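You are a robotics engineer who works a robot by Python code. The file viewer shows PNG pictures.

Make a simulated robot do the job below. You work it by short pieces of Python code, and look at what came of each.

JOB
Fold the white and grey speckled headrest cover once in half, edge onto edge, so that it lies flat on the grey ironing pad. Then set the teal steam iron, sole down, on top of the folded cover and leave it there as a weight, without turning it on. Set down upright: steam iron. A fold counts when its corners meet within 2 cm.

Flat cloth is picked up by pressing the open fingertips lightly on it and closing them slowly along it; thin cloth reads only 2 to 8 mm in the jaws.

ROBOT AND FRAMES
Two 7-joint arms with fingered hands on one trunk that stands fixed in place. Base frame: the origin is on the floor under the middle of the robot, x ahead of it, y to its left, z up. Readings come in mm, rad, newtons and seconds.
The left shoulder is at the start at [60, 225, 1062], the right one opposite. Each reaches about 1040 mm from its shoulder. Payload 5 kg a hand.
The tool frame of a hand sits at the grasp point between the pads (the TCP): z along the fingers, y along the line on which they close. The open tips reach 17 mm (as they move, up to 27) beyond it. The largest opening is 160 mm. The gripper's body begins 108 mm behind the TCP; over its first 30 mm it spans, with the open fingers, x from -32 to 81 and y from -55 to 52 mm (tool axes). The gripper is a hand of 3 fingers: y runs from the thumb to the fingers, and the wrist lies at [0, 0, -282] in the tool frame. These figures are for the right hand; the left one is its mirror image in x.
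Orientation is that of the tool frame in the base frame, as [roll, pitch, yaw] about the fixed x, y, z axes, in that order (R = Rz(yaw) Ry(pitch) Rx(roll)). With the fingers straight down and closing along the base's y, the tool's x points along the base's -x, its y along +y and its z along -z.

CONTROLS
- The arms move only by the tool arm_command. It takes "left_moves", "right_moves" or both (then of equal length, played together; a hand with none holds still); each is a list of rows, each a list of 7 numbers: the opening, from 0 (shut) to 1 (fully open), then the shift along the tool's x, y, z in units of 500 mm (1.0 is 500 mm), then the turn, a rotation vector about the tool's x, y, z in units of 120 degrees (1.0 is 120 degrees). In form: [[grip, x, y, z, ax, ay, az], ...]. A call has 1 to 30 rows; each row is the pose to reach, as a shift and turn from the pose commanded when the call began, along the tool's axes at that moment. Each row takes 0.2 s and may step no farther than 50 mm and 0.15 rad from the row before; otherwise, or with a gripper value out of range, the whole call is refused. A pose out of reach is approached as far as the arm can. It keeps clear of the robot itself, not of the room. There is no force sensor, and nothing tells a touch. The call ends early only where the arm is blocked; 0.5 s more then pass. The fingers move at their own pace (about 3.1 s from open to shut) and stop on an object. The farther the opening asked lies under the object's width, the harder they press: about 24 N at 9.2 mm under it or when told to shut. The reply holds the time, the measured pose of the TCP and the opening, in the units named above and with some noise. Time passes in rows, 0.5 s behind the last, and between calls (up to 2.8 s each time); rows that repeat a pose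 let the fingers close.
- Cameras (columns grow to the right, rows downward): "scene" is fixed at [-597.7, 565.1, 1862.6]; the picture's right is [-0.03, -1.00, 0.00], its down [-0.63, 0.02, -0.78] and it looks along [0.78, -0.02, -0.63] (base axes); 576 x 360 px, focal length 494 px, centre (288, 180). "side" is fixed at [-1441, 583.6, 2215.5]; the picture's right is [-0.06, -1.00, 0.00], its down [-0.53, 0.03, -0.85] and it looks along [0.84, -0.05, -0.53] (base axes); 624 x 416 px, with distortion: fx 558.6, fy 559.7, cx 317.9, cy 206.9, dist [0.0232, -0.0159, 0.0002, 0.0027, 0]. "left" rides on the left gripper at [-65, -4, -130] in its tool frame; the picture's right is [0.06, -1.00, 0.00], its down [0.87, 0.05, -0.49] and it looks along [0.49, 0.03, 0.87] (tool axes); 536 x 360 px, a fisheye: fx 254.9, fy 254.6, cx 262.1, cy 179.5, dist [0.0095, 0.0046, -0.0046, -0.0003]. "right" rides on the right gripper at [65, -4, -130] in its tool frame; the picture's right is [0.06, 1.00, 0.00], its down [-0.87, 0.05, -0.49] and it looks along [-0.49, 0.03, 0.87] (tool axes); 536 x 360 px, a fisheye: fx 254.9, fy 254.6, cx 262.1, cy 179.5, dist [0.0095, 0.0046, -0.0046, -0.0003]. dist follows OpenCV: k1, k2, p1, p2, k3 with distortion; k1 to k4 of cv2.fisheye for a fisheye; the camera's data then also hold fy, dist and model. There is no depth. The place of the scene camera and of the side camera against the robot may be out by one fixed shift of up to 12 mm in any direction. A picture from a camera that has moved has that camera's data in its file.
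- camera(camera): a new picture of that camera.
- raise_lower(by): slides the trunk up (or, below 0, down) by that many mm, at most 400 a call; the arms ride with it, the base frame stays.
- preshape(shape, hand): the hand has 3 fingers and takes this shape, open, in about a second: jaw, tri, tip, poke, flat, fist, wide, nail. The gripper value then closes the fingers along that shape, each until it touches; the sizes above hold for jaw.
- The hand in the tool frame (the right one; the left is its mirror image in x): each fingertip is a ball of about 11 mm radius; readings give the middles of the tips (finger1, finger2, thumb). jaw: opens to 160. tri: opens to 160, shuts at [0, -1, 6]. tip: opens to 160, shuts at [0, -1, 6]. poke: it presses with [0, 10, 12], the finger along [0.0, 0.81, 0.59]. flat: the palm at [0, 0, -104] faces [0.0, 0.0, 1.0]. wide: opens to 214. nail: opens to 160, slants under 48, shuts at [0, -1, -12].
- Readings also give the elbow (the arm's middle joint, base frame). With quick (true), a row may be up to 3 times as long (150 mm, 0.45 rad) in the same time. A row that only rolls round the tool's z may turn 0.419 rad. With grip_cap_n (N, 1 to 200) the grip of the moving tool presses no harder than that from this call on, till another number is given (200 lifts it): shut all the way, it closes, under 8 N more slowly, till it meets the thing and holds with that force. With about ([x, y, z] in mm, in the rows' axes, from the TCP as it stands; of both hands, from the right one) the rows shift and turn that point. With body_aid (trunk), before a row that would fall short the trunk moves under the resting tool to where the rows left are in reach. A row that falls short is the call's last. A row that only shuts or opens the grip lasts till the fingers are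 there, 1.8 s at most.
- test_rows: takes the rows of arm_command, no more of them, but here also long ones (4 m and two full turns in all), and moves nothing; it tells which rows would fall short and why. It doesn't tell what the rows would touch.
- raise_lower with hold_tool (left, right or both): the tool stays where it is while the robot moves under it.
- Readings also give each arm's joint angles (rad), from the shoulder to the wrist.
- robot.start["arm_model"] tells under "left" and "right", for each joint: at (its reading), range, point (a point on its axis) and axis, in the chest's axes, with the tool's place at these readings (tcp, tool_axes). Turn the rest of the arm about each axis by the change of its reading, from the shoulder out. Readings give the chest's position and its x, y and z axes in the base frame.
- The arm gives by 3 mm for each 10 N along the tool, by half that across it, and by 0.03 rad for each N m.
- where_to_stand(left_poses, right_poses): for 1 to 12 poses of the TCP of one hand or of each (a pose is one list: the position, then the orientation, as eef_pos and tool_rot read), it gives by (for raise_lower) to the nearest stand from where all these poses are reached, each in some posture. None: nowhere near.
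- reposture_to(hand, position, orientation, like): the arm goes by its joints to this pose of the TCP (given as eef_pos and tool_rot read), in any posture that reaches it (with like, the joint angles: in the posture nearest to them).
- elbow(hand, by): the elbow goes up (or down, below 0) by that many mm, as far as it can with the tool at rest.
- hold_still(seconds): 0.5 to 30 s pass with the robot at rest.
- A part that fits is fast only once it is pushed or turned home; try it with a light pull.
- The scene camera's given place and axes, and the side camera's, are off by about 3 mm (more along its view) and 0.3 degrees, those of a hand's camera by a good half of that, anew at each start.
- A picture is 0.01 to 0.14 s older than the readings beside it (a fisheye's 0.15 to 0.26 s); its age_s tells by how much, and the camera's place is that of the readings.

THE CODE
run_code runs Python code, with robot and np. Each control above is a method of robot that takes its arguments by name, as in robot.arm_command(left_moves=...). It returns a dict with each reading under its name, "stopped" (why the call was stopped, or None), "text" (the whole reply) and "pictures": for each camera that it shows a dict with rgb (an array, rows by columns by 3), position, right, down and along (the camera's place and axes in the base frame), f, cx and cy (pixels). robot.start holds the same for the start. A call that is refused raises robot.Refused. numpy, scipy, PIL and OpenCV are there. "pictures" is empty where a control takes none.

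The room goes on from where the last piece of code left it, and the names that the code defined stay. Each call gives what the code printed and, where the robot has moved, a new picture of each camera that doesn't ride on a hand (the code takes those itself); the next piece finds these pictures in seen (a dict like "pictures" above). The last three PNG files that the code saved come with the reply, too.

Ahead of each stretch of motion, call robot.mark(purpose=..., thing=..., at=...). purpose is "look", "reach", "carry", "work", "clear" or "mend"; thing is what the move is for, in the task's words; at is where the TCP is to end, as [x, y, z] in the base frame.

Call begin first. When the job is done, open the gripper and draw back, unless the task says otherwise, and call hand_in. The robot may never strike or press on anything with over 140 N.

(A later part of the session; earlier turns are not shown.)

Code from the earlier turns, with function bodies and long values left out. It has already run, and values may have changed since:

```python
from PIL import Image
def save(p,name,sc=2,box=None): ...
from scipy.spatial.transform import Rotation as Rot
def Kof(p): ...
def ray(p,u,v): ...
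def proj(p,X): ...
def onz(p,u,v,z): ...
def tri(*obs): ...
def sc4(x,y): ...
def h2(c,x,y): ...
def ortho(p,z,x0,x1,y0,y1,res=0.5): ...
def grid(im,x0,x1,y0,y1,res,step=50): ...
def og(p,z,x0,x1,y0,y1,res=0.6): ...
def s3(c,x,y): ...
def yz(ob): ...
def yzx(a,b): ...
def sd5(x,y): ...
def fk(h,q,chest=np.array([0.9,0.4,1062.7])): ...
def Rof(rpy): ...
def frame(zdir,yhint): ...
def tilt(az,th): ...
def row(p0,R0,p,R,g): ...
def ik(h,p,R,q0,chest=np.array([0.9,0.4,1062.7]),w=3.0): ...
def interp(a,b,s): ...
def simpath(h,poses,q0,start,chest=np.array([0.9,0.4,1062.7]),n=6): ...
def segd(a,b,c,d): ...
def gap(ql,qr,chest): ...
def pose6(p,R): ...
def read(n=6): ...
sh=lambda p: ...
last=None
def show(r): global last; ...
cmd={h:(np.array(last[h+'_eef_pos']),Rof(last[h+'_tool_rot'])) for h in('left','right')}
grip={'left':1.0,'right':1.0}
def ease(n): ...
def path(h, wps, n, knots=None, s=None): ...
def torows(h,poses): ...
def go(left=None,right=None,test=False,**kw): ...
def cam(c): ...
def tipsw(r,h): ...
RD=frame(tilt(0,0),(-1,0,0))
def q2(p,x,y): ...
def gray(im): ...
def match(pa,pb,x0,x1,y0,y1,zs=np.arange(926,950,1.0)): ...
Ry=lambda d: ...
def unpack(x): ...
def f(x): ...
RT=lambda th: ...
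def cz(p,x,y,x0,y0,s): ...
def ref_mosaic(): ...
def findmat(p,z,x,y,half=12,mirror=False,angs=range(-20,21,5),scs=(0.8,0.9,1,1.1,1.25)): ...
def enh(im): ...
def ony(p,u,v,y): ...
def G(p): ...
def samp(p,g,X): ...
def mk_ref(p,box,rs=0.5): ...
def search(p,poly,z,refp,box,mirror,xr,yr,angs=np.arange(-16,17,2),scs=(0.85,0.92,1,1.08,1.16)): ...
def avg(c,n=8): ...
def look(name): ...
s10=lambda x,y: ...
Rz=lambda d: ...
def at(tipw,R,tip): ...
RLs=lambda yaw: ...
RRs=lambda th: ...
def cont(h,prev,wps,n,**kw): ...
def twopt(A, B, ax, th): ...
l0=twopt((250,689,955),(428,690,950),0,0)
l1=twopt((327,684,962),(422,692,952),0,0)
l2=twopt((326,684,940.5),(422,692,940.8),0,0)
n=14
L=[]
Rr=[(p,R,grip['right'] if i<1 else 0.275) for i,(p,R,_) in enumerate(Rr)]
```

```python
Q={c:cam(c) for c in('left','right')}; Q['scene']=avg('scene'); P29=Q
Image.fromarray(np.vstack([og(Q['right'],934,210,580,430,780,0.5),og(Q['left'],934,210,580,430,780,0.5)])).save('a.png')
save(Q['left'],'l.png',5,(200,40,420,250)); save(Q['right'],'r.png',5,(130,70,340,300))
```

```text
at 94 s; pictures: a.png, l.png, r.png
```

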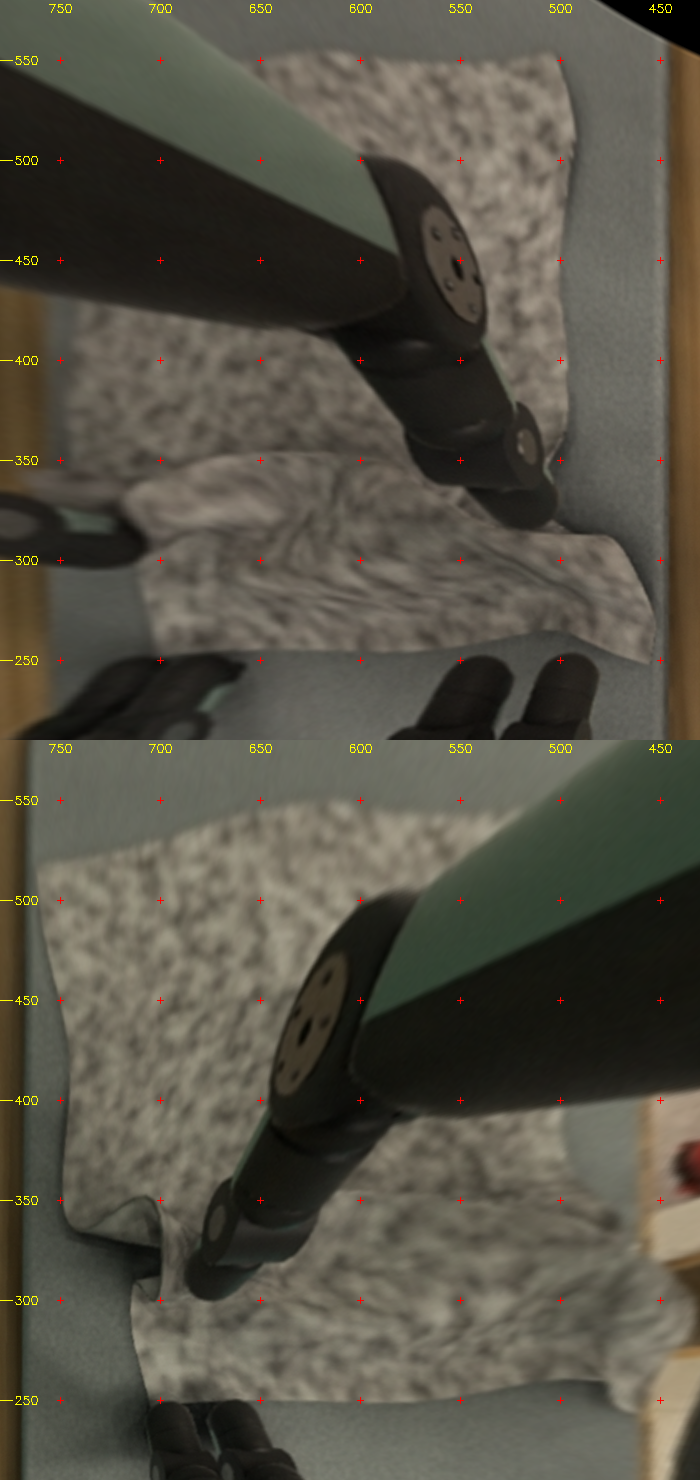

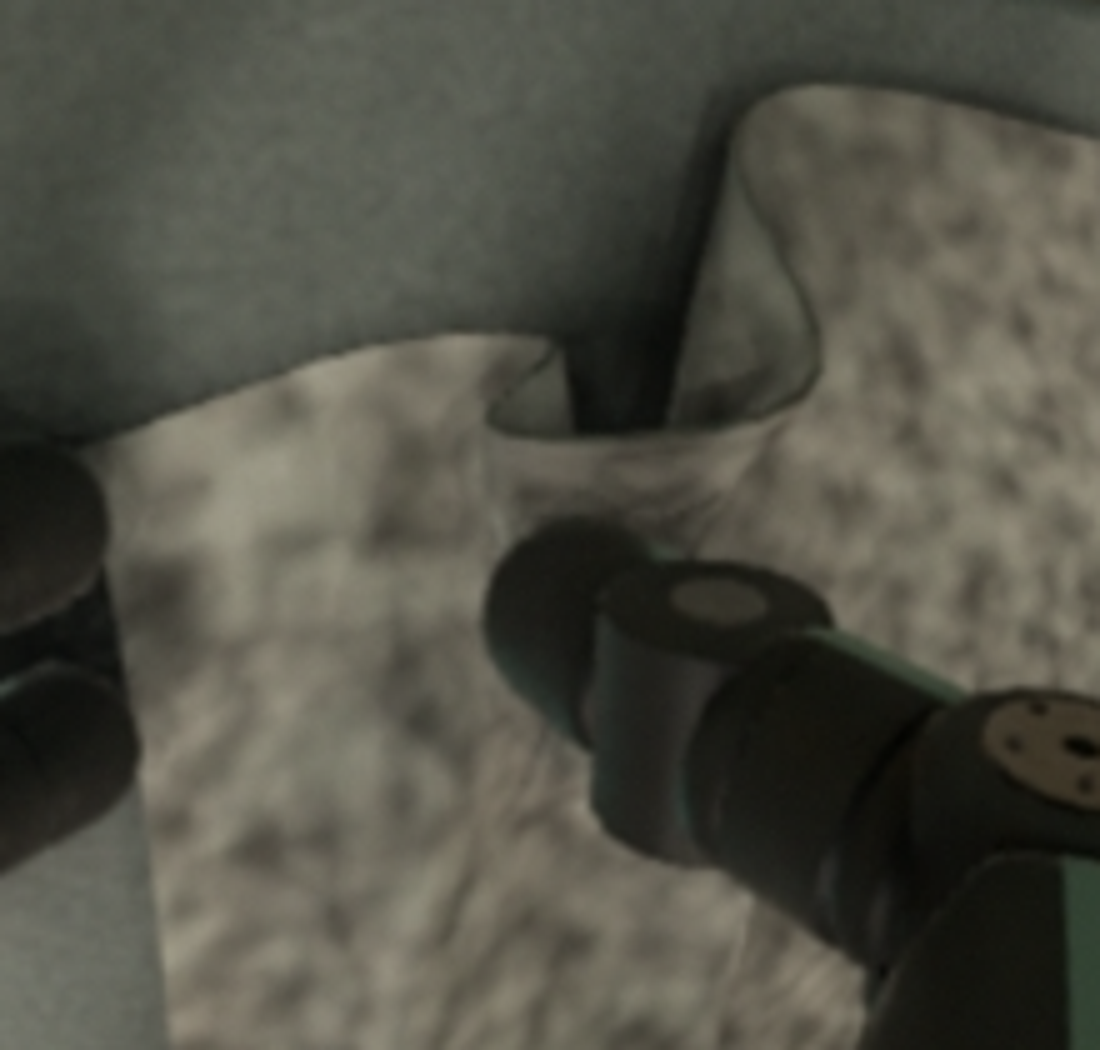

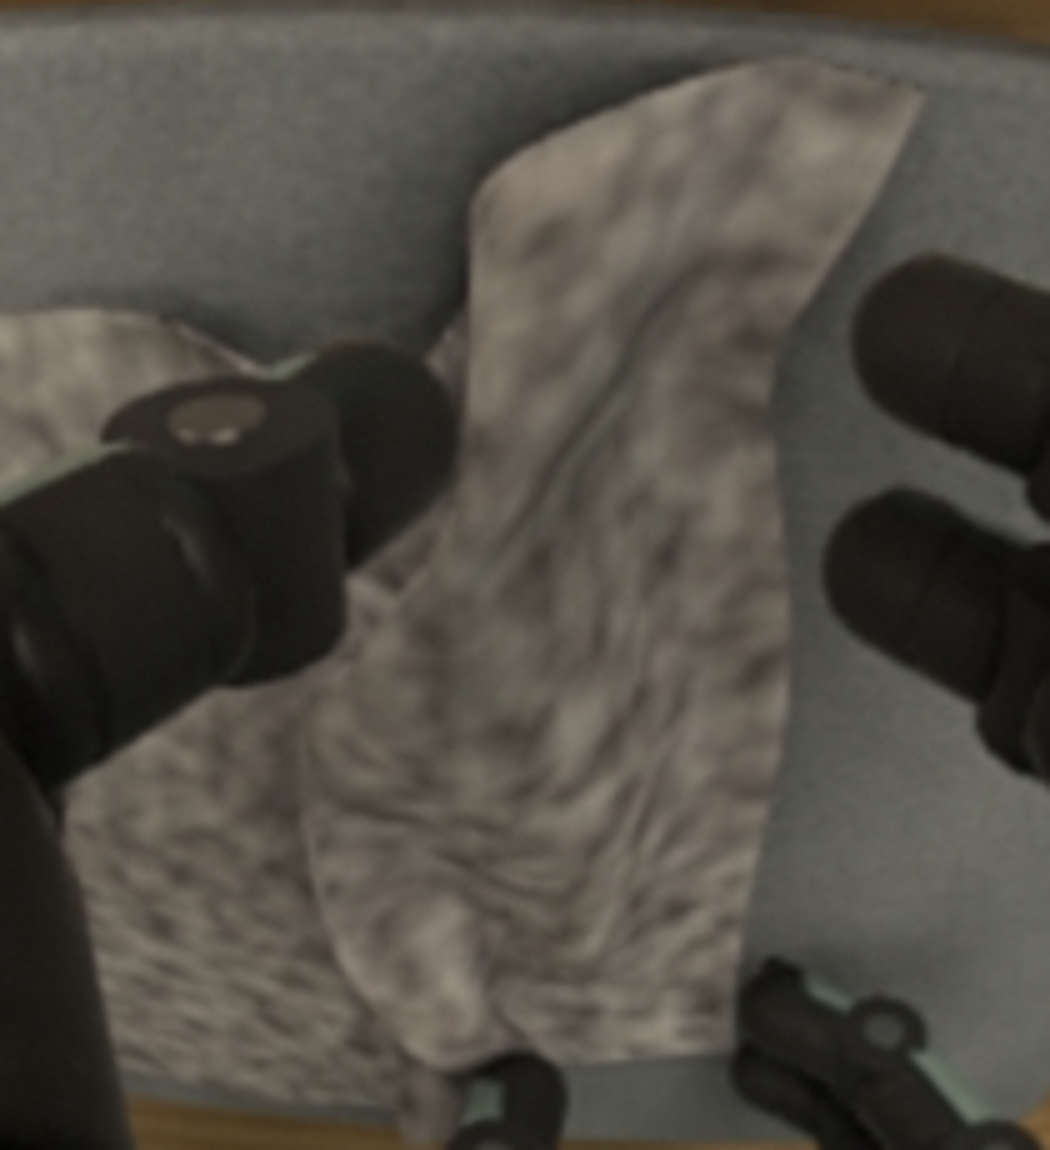

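```python
g=0.275; tLp=(0,g*80+10.5,6.0); tRp=(15,g*80+10.5,6.0)
RLa=Ry(-18)@RD; RRa=Rz(5)@Ry(-14)@RT(4)
L=path('left',[(at((246,686,955),RLa,tLp),RLa,g),(at((258,686,953),RLa,tLp),RLa,g),(at((258,686,940.6),RLa,tLp),RLa,g)],8)
Rr=path('right',[(at((259,466,958),RRa,tRp),RRa,g),(at((259,466,940.8),RRa,tRp),RRa,g)],8,knots=[0,0.6,1])
L=[(p,R,g) for p,R,_ in L]
L=cont('left',L,[(at((213,708,940.6),RLa,tLp),RLa,g)],9)
Rr=cont('right',Rr,[(at((213,481,940.8),RRa,tRp),RRa,g)],9)
ch=np.array(last['chest position'])
ql=simpath('left',[L[-1][:2]],last['left_joint angles'],cmd['left'],ch); qr=simpath('right',[Rr[-1][:2]],last['right_joint angles'],cmd['right'],ch); print(gap(ql,qr,ch))
go(L,Rr,test=True)
```

```text
left [242. 708. 956.] err 0.0 q [ 1.25  0.25 -0.12  1.93  0.3   0.71  1.19] elbow [  98.  477. 1489.] wrist [ 155.  708. 1224.]
right [241. 498. 955.] err 0.0 q [-1.28  1.42  0.28  0.94 -1.    1.29 -1.9 ] elbow [ 166.  133. 1332.] wrist [ 175.  473. 1228.]
[[210. 164. 278.]
 [197.  98. 186.]
 [385. 181. 181.]
 [585. 236. 210.]]
['every row is in reach']
at 94 s; pictures: scene, side
```

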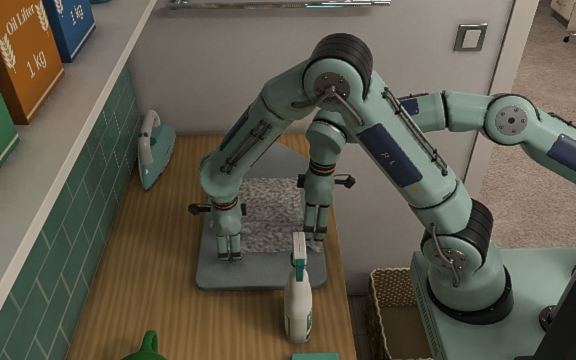

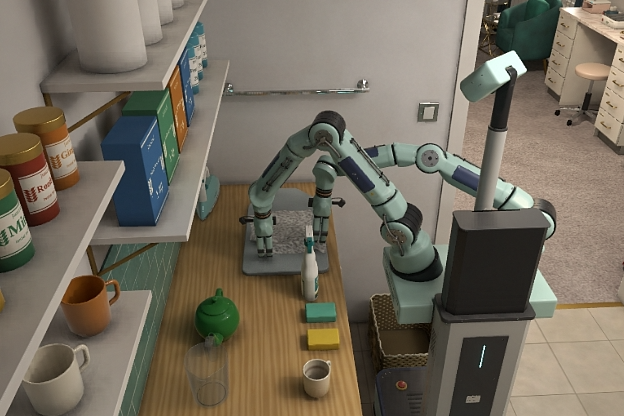

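```python
RLa=Ry(-15)@RD; RRa=Rz(5)@Ry(-9)@RT(4); RLb=Ry(-5)@RD; RRb=Rz(5)@Ry(-3)@RT(1.5)
L=path('left',[(at((246,686,955),RLa,tLp),RLa,g),(at((258,686,953),RLa,tLp),RLa,g),(at((258,686,940.6),RLa,tLp),RLa,g)],8)
Rr=path('right',[(at((259,466,958),RRa,tRp),RRa,g),(at((259,466,940.6),RRa,tRp),RRa,g)],8,knots=[0,0.6,1])
L=[(p,R,g) for p,R,_ in L]
L=cont('left',L,[(at((216,708,940.4),RLb,tLp),RLb,g)],9)
Rr=cont('right',Rr,[(at((218,481,940.4),RRb,tRp),RRb,g)],9)
for k in (7,12,16):
    ql=simpath('left',[L[k][:2]],last['left_joint angles'],cmd['left'],ch); qr=simpath('right',[Rr[k][:2]],last['right_joint angles'],cmd['right'],ch); print(gap(ql,qr,ch).min())
if go(L,Rr,test=True) and gap(ql,qr,ch).min()>120:
    robot.mark(purpose='mend',thing='headrest cover',at=[float(x) for x in L[-1][0].round()])
    r=go(L,Rr); print(tipsw(r,'left').round(1),tipsw(r,'right').round(1)); look('P30')
    print(gap(r['left_joint angles'],r['right_joint angles'],ch).min())
    save(np.clip(P30['scene']['rgb']*1.5,0,255).astype(np.uint8),'a.png',8,(190,165,340,280))
```

```text
left [288. 686. 955.] err 0.0 q [ 1.08  0.24 -0.15  1.95  0.16  0.64  1.46] elbow [ 118.  470. 1492.] wrist [ 215.  686. 1227.]
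right [289. 483. 953.] err 0.0 q [-1.17  1.42  0.31  0.92 -0.97  1.31 -2.03] elbow [ 209.  120. 1326.] wrist [ 247.  460. 1230.]
149.0
left [265. 699. 952.] err 0.0 q [ 1.02  0.26 -0.23  1.91 -0.01  0.7   1.58] elbow [ 127.  473. 1488.] wrist [ 220.  699. 1230.]
right [265. 492. 950.] err 0.0 q [-1.19  1.48  0.33  0.8  -0.95  1.42 -2.11] elbow [ 198.  132. 1305.] wrist [ 240.  477. 1230.]
136.0
left [248. 708. 949.] err 0.0 q [ 0.98  0.29 -0.28  1.87 -0.11  0.74  1.64] elbow [ 134.  476. 1484.] wrist [ 223.  708. 1230.]
right [249. 499. 948.] err 0.0 q [-1.22  1.53  0.33  0.69 -0.94  1.52 -2.17] elbow [ 189.  142. 1286.] wrist [ 235.  490. 1230.]
126.0
['every row is in reach']
t 97.5 stopped None chest [0.7, -0.0, 1176.0]
left [249.1, 705.5, 951.4] [-3.055, -0.002, -1.569] gap 44.0 tips [[-14.7, 34.3, 6.1], [15.1, 31.9, 5.7], [1.0, -34.0, 4.5]] 
    q [0.965, 0.286, -0.293, 1.864, -0.112, 0.754, 1.644] elbow [135.7, 476.2, 1484.7]
right [249.9, 497.4, 952.4] [-3.089, 0.031, -1.481] gap 44.6 tips [[14.8, 33.3, 6.9], [-15.8, 33.4, 6.4], [0.6, -33.9, 3.0]] 
    q [-1.213, 1.525, 0.33, 0.7, -0.93, 1.51, -2.173] elbow [188.5, 140.2, 1291.6]
["left joints allow a turn about the tool's z of: [5.236, -1.745]", "right joints allow a turn about the tool's z of: [3.84, -0.873]"]
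   left meas-cmd [ 1.2 -2.5  2.2] [-0.002  0.001  0.002]
   right meas-cmd [ 1.2 -1.2  3.9] [0.005 0.    0.001]
[[215.4 720.1 942.3]
 [217.8 690.3 943. ]
 [283.4 704.6 949.9]] [[218.4 480.  943.3]
 [215.6 510.4 944.7]
 [283.8 499.9 951.2]]
126.0
at 98 s; pictures: scene, side, l.png, r.png, a.png
```

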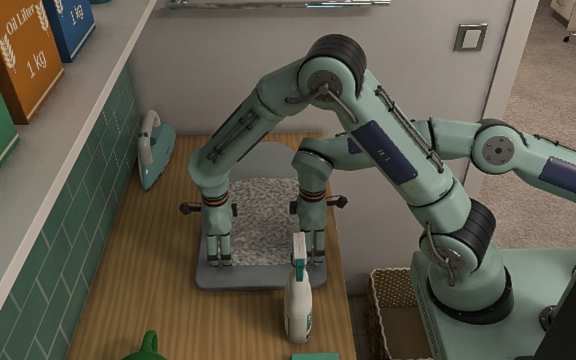

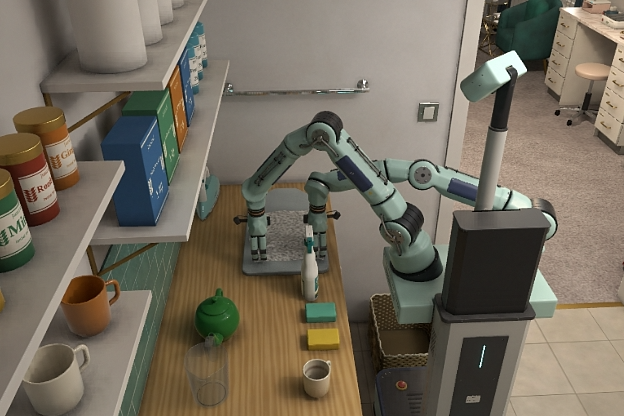

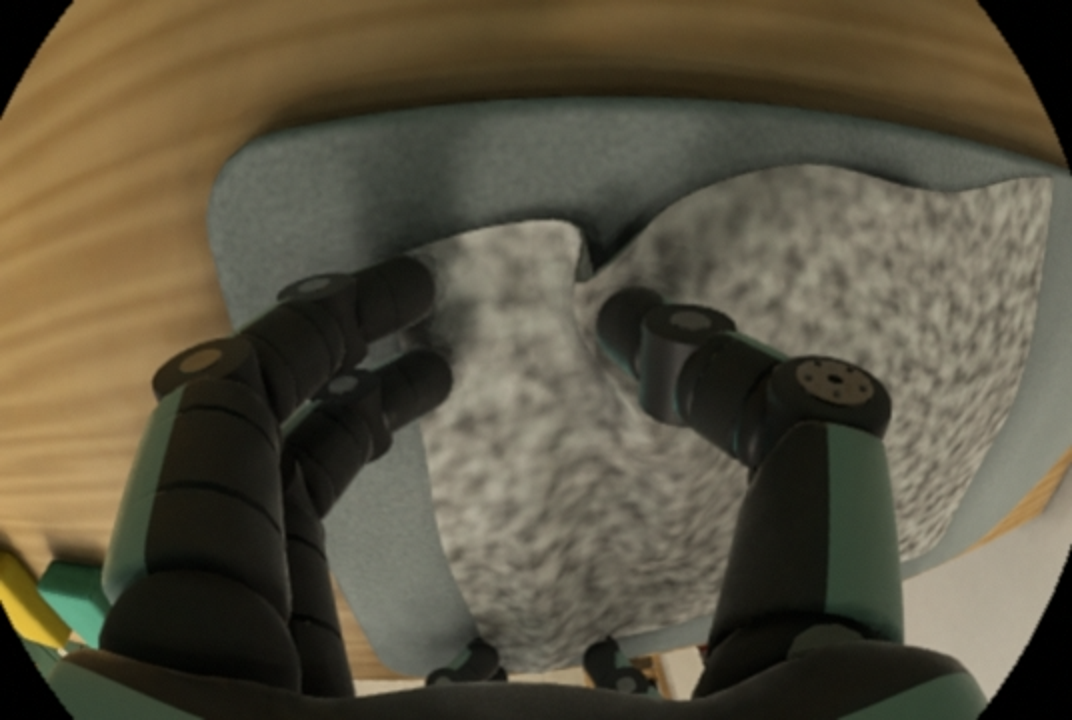

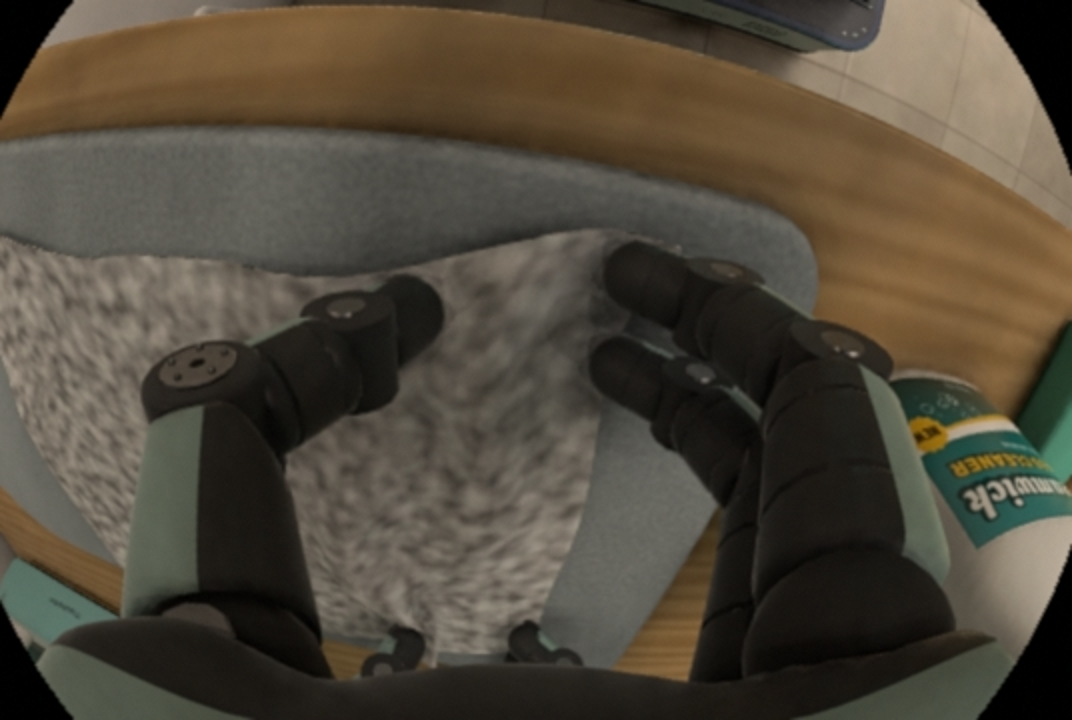

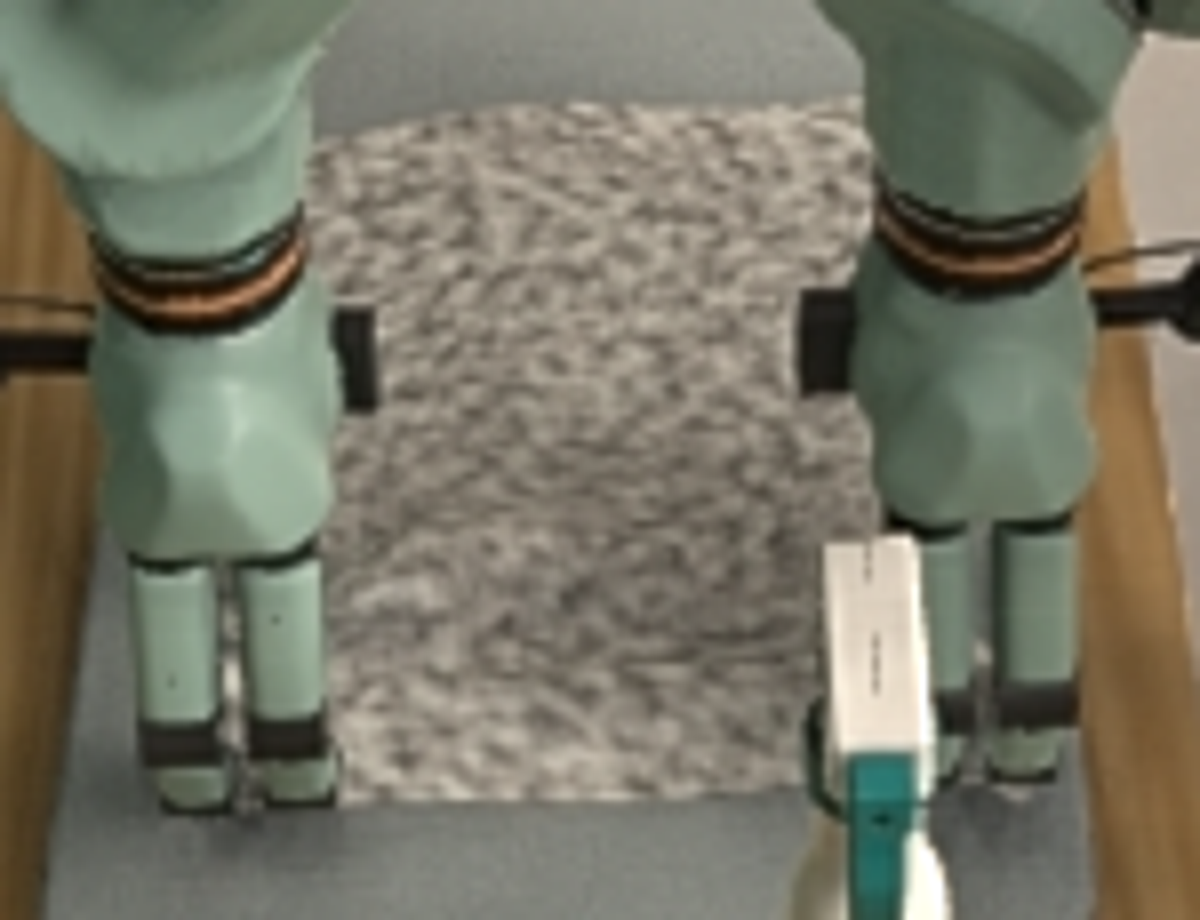

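```python
L=path('left',[twopt((216,707,940.4),(294,707,948),0,0),twopt((216,707,940.4),(295,707,940.8),0,0)],4)
for i in range(1,9): L.append(twopt((216-4.2*i,707,940.4),(295,707,940.8),0,0))
L.append(twopt((182.4,707,940.4),(295,707,947),0,0))
for i in range(1,11): L.append(twopt((182.4,707,940.4),(295-4.6*i,707,951),0,0))
ql=simpath('left',[L[-1][:2]],last['left_joint angles'],cmd['left'],ch); print(gap(ql,last['right_joint angles'],ch).min())
if go(L,None,test=True):
    robot.mark(purpose='mend',thing='headrest cover',at=[float(x) for x in L[-1][0].round()])
    r=go(L,None); print(tipsw(r,'left').round(1),tipsw(r,'right').round(1)); look('P31')
    print(gap(r['left_joint angles'],r['right_joint angles'],ch).min())
    save(np.clip(P31['scene']['rgb']*1.5,0,255).astype(np.uint8),'a.png',8,(190,165,340,280))
```

```text
left [214. 707. 951.] err 0.0 q [ 1.1   0.25 -0.26  1.92  0.02  0.72  1.45] elbow [ 114.  473. 1490.] wrist [ 174.  707. 1230.]
134.0
['every row is in reach']
t 103.0 stopped None chest [-1.0, -0.7, 1177.0]
left [215.1, 707.2, 952.3] [-3.001, 0.0, -1.573] gap 44.1 tips [[-15.8, 31.9, 6.1], [15.2, 30.9, 6.2], [1.0, -34.0, 4.5]] 
    q [1.119, 0.246, -0.223, 1.918, 0.003, 0.714, 1.47] elbow [111.0, 474.1, 1489.4]
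right [248.1, 497.3, 951.2] [-3.095, 0.028, -1.48] gap 44.7 tips [[14.8, 33.3, 6.9], [-15.8, 33.4, 6.4], [0.6, -33.9, 3.0]] 
    q [-1.213, 1.525, 0.332, 0.698, -0.927, 1.513, -2.175] elbow [187.0, 140.8, 1290.5]
["left joints allow a turn about the tool's z of: [5.236, -2.094]"]
   left meas-cmd [0.7 0.2 1.2] [ 0.     0.002 -0.002]
   right meas-cmd [-0.6 -1.3  2.7] [0.001 0.006 0.002]
[[184.4 723.1 941.8]
 [185.3 692.1 941.8]
 [249.4 706.1 952.6]] [[216.6 479.8 942.3]
 [213.7 510.3 943.7]
 [282.  499.8 949.8]]
134.0
at 103 s; pictures: scene, side, l.png, r.png, a.png
```

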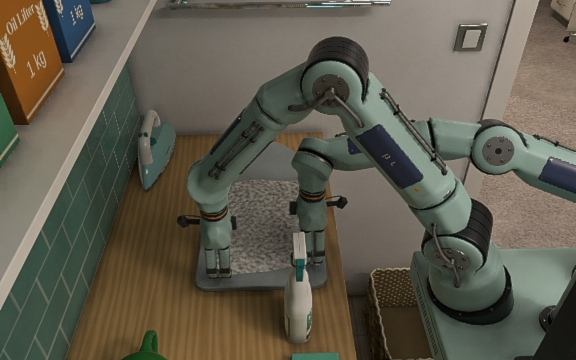

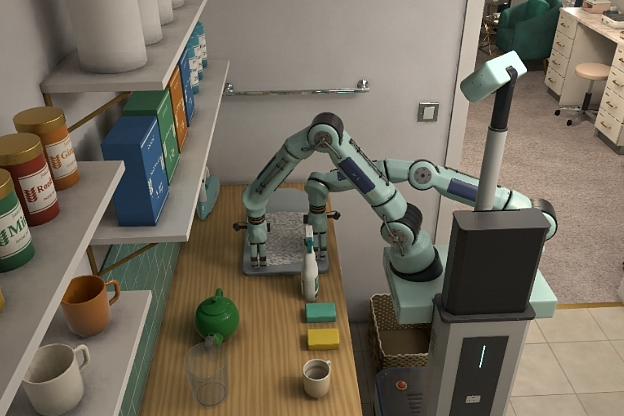

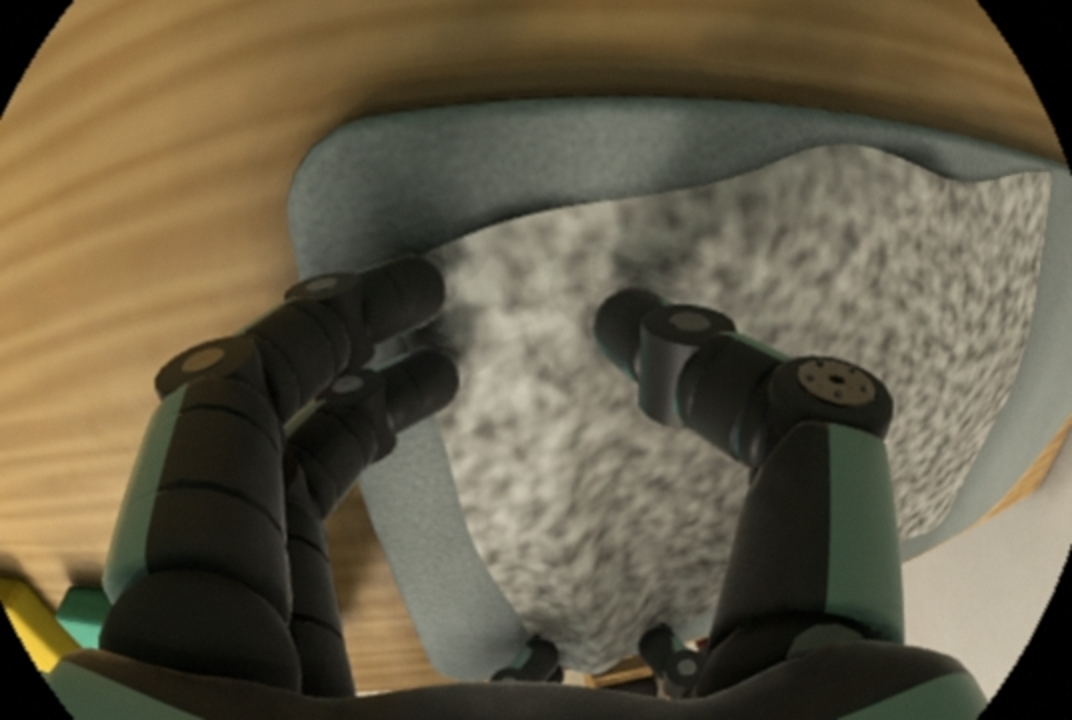

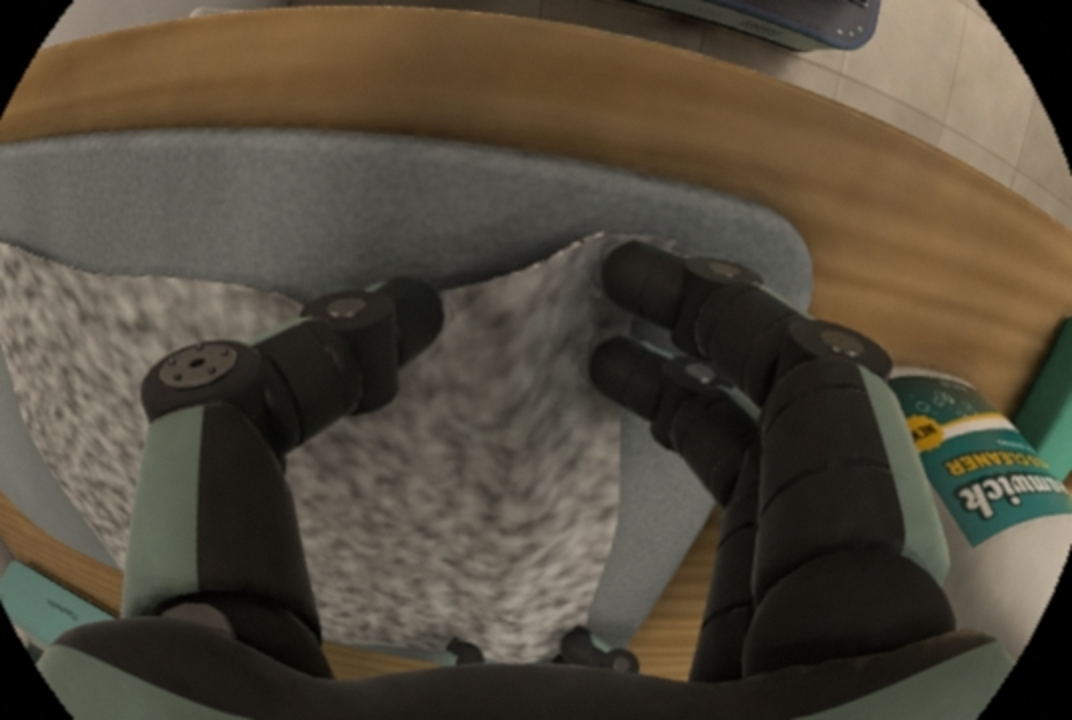

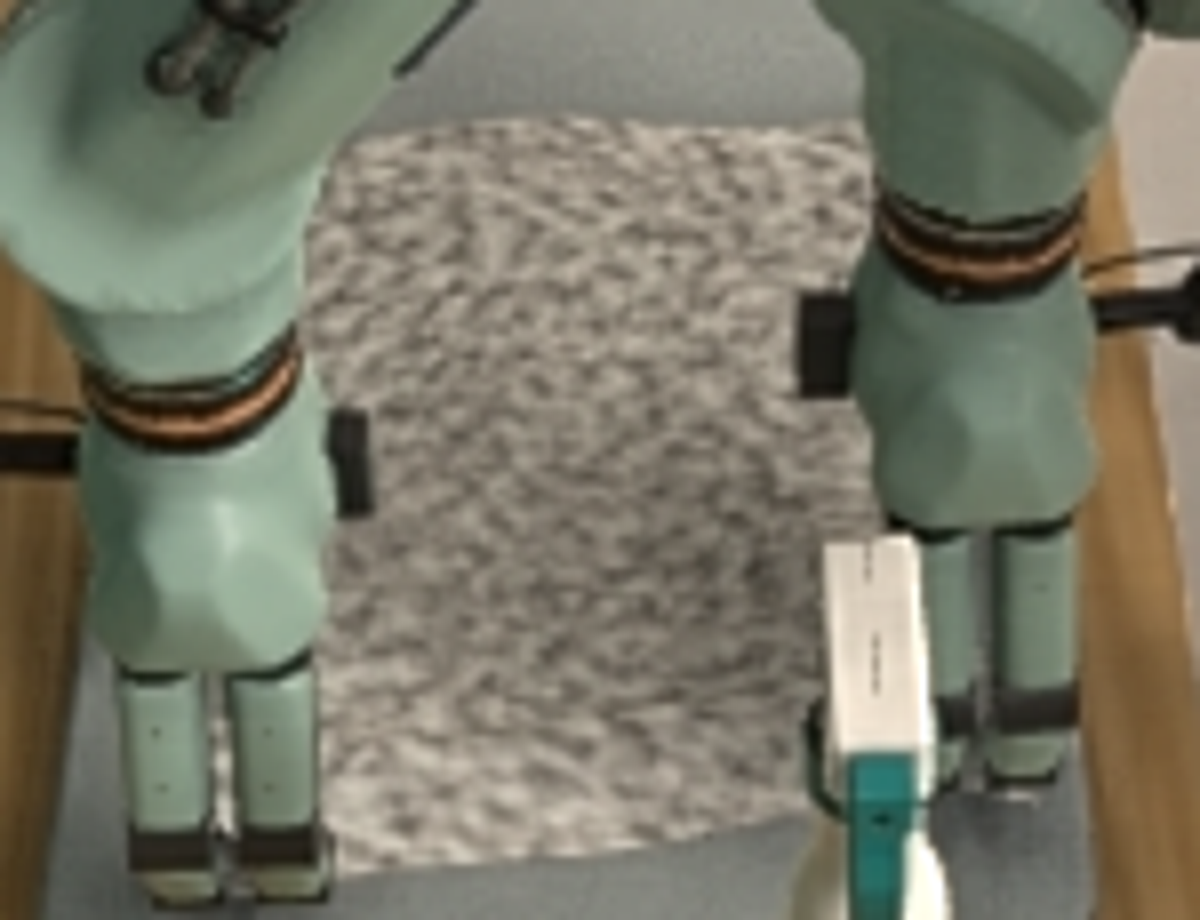

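```python
Q=P31
Image.fromarray(np.hstack([og(Q['left'],933,160,360,640,780,0.3),og(Q['right'],933,160,360,440,580,0.3)])).save('a.png')
```

```text
at 103 s; pictures: a.png
```

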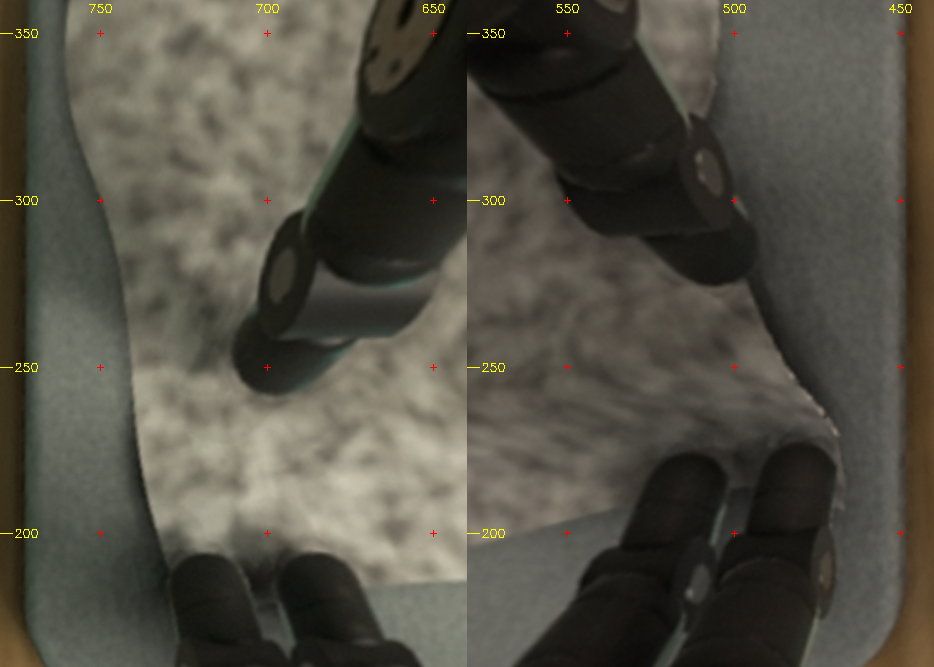

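```python
L=path('left',[twopt((196,695,940.4),(262,700,948),0,0),twopt((196,695,940.2),(262,700,940.8),0,0)],7,knots=[0,0.65,1])
Rr=path('right',[twopt((218,481,940.2),(281,505,948),15,2),twopt((218,481,940.0),(281,505,939.6),15,2)],7,knots=[0,0.65,1])
L=[(p,R,grip['left']) for p,R,_ in L]; Rr=[(p,R,grip['right']) for p,R,_ in Rr]
print(L[-1],Rr[-1])
if go(L,Rr,test=True):
    robot.mark(purpose='reach',thing='headrest cover',at=[float(x) for x in L[-1][0].round()])
    r=go(L,Rr); print(tipsw(r,'left').round(1),tipsw(r,'right').round(1)); Q=look('P32')
    print(gap(r['left_joint angles'],r['right_joint angles'],ch).min())
    Image.fromarray(np.hstack([og(Q['left'],933,160,360,640,780,0.3),og(Q['right'],933,160,360,440,580,0.3)])).save('a.png')
```

```text
(array([228.53458179, 697.46474104, 946.00292129]), array([[ 7.55411127e-02, -9.97124478e-01, -6.02618653e-03],
       [-9.97142688e-01, -7.55397332e-02, -4.56529282e-04],
       [ 3.46944695e-18,  6.04345456e-03, -9.99981738e-01]]), 0.2839428342017456) (array([248.13901046, 500.21559102, 945.53000468]), array([[ 0.1388158 , -0.98980675, -0.03182406],
       [-0.98988156, -0.13963711,  0.02521857],
       [-0.02940533,  0.02800131, -0.99917529]]), 0.275)
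['every row is in reach']
t 105.7 stopped None chest [-1.2, -1.0, 1177.0]
left [227.4, 698.1, 949.1] [3.138, -0.002, -1.496] gap 45.3 tips [[-15.8, 31.9, 6.1], [14.7, 31.9, 6.4], [1.0, -34.0, 4.5]] 
    q [0.911, 0.281, -0.339, 1.894, -0.244, 0.763, 1.829] elbow [137.2, 469.1, 1489.0]
right [248.2, 498.7, 948.8] [3.118, 0.027, -1.429] gap 44.7 tips [[14.6, 31.3, 5.8], [-15.8, 33.4, 6.4], [0.2, -32.8, 4.0]] 
    q [-1.197, 1.58, 0.353, 0.585, -0.915, 1.604, -2.325] elbow [193.9, 143.3, 1268.3]
["left joints allow a turn about the tool's z of: [5.236, -1.745]", "right joints allow a turn about the tool's z of: [5.236, -0.698]"]
   left meas-cmd [-1.1  0.6  3.1] [-0.002 -0.003 -0.001]
   right meas-cmd [ 0.1 -1.5  3.3] [-0.002 -0.005  0.002]
[[194.4 711.5 943.1]
 [196.7 681.  942.8]
 [261.4 699.6 944.5]] [[219.1 479.9 943.3]
 [212.7 509.7 943.6]
 [280.6 503.3 944. ]]
137.0
at 106 s; pictures: scene, side, l.png, r.png, a.png
```

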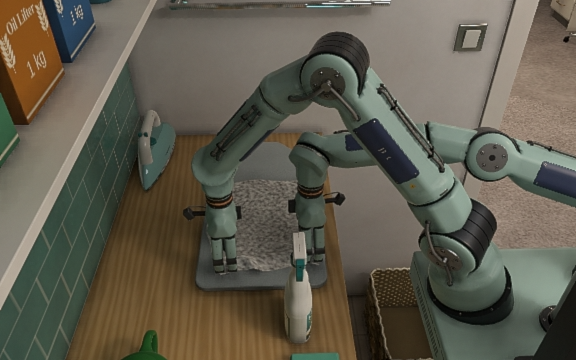

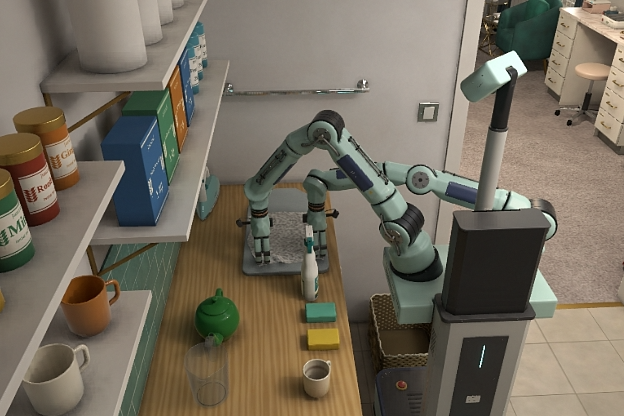

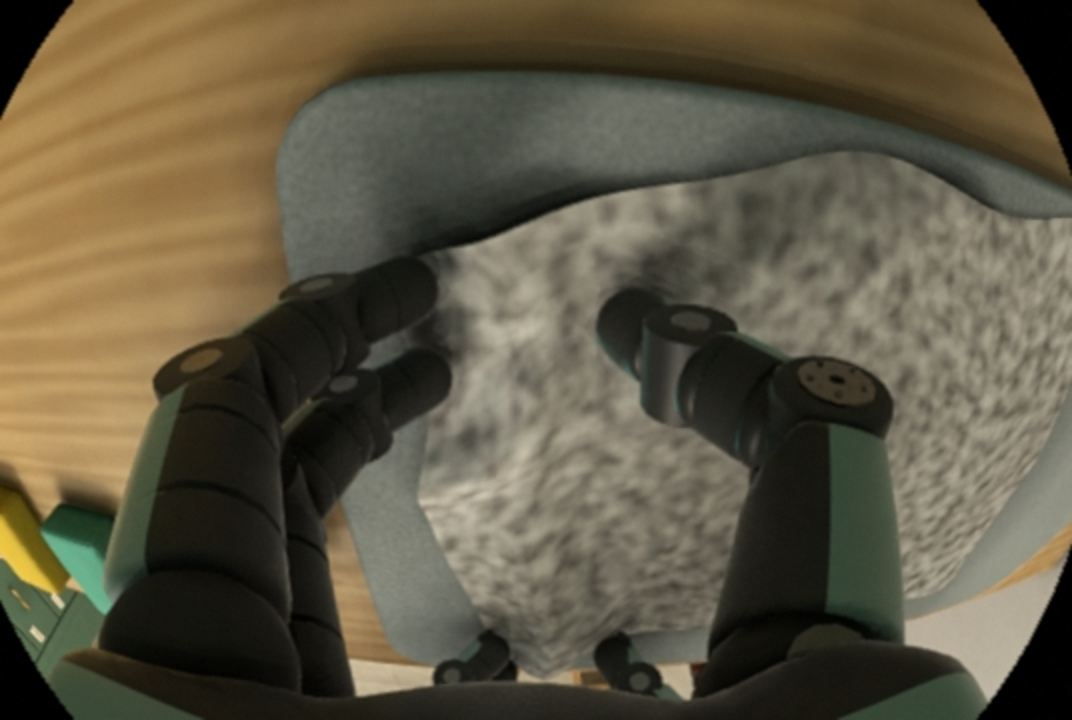

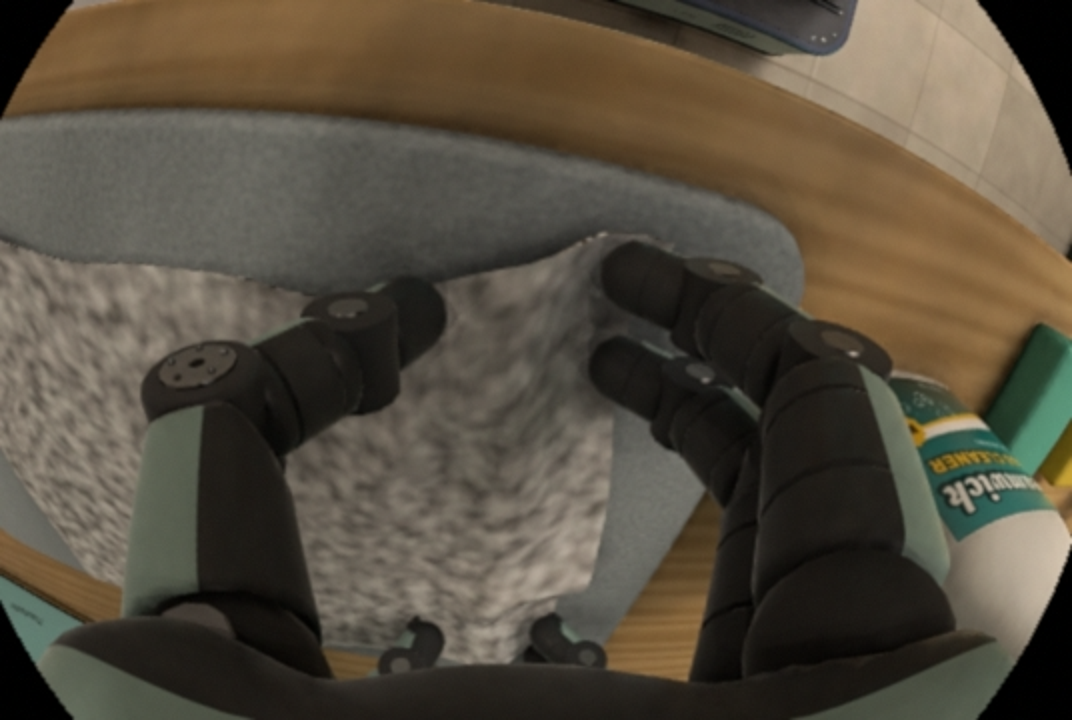

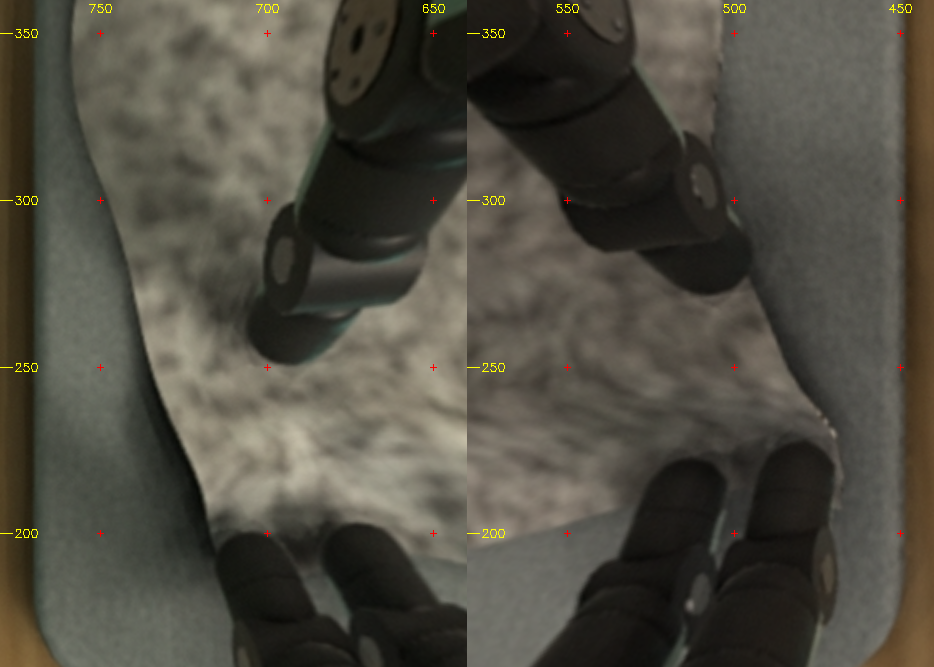

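```python
pl,Rl=cmd['left']; pr,Rr_=cmd['right']; L=[];Rr=[]
Rr2=Rot.from_rotvec([np.radians(1.0),0,0]).as_matrix()@Rr_
for i in range(1,12):
    gg=max(0,0.275-0.025*i); s=i/11
    L.append((pl-Rl[:,1]*15*s+[0,0,-1.2*min(1,2*s)],Rl,gg))
    Rr.append((pr-Rr_[:,1]*15*s+[0,0,-1.2*min(1,2*s)],interp((pr,Rr_),(pr,Rr2),s)[1],gg))
L+=[L[-1]]*2; Rr+=[Rr[-1]]*2
if go(L,Rr,test=True):
    robot.mark(purpose='work',thing='headrest cover',at=[float(x) for x in L[-1][0].round()])
    r=go(L,Rr); print(tipsw(r,'left').round(1),tipsw(r,'right').round(1)); Q=look('P33')
    save(np.clip(Q['scene']['rgb']*1.5,0,255).astype(np.uint8),'a.png',8,(190,165,340,280))
```

```text
['every row is in reach']
t 108.7 stopped None chest [-1.3, -0.7, 1177.0]
left [242.9, 697.9, 945.7] [3.134, 0.001, -1.495] gap 10.3 tips [[-15.0, 12.3, 4.0], [14.9, 11.6, 4.2], [0.2, -8.4, 1.0]] 
    q [0.878, 0.298, -0.342, 1.876, -0.258, 0.77, 1.869] elbow [146.2, 469.5, 1483.8]
right [260.9, 500.5, 947.1] [3.11, 0.043, -1.433] gap 7.7 tips [[14.6, 9.0, 4.1], [-14.3, 11.1, 5.0], [-0.2, -10.0, 1.1]] 
    q [-1.18, 1.595, 0.353, 0.553, -0.909, 1.606, -2.353] elbow [199.9, 144.6, 1262.4]
["left joints allow a turn about the tool's z of: [5.411, -1.745]", "right joints allow a turn about the tool's z of: [5.585, -0.698]"]
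   left meas-cmd [-0.6 -0.7  1. ] [0.001 0.002 0.   ]
   right meas-cmd [-2.1 -1.8  3.2] [-0.004  0.005 -0.001]
[[229.5 711.9 941.8]
 [232.4 682.2 941.6]
 [251.3 698.3 944.6]] [[253.8 485.  942.7]
 [247.8 513.3 943.1]
 [270.7 502.1 945.7]]
at 109 s; pictures: scene, side, l.png, r.png, a.png
```

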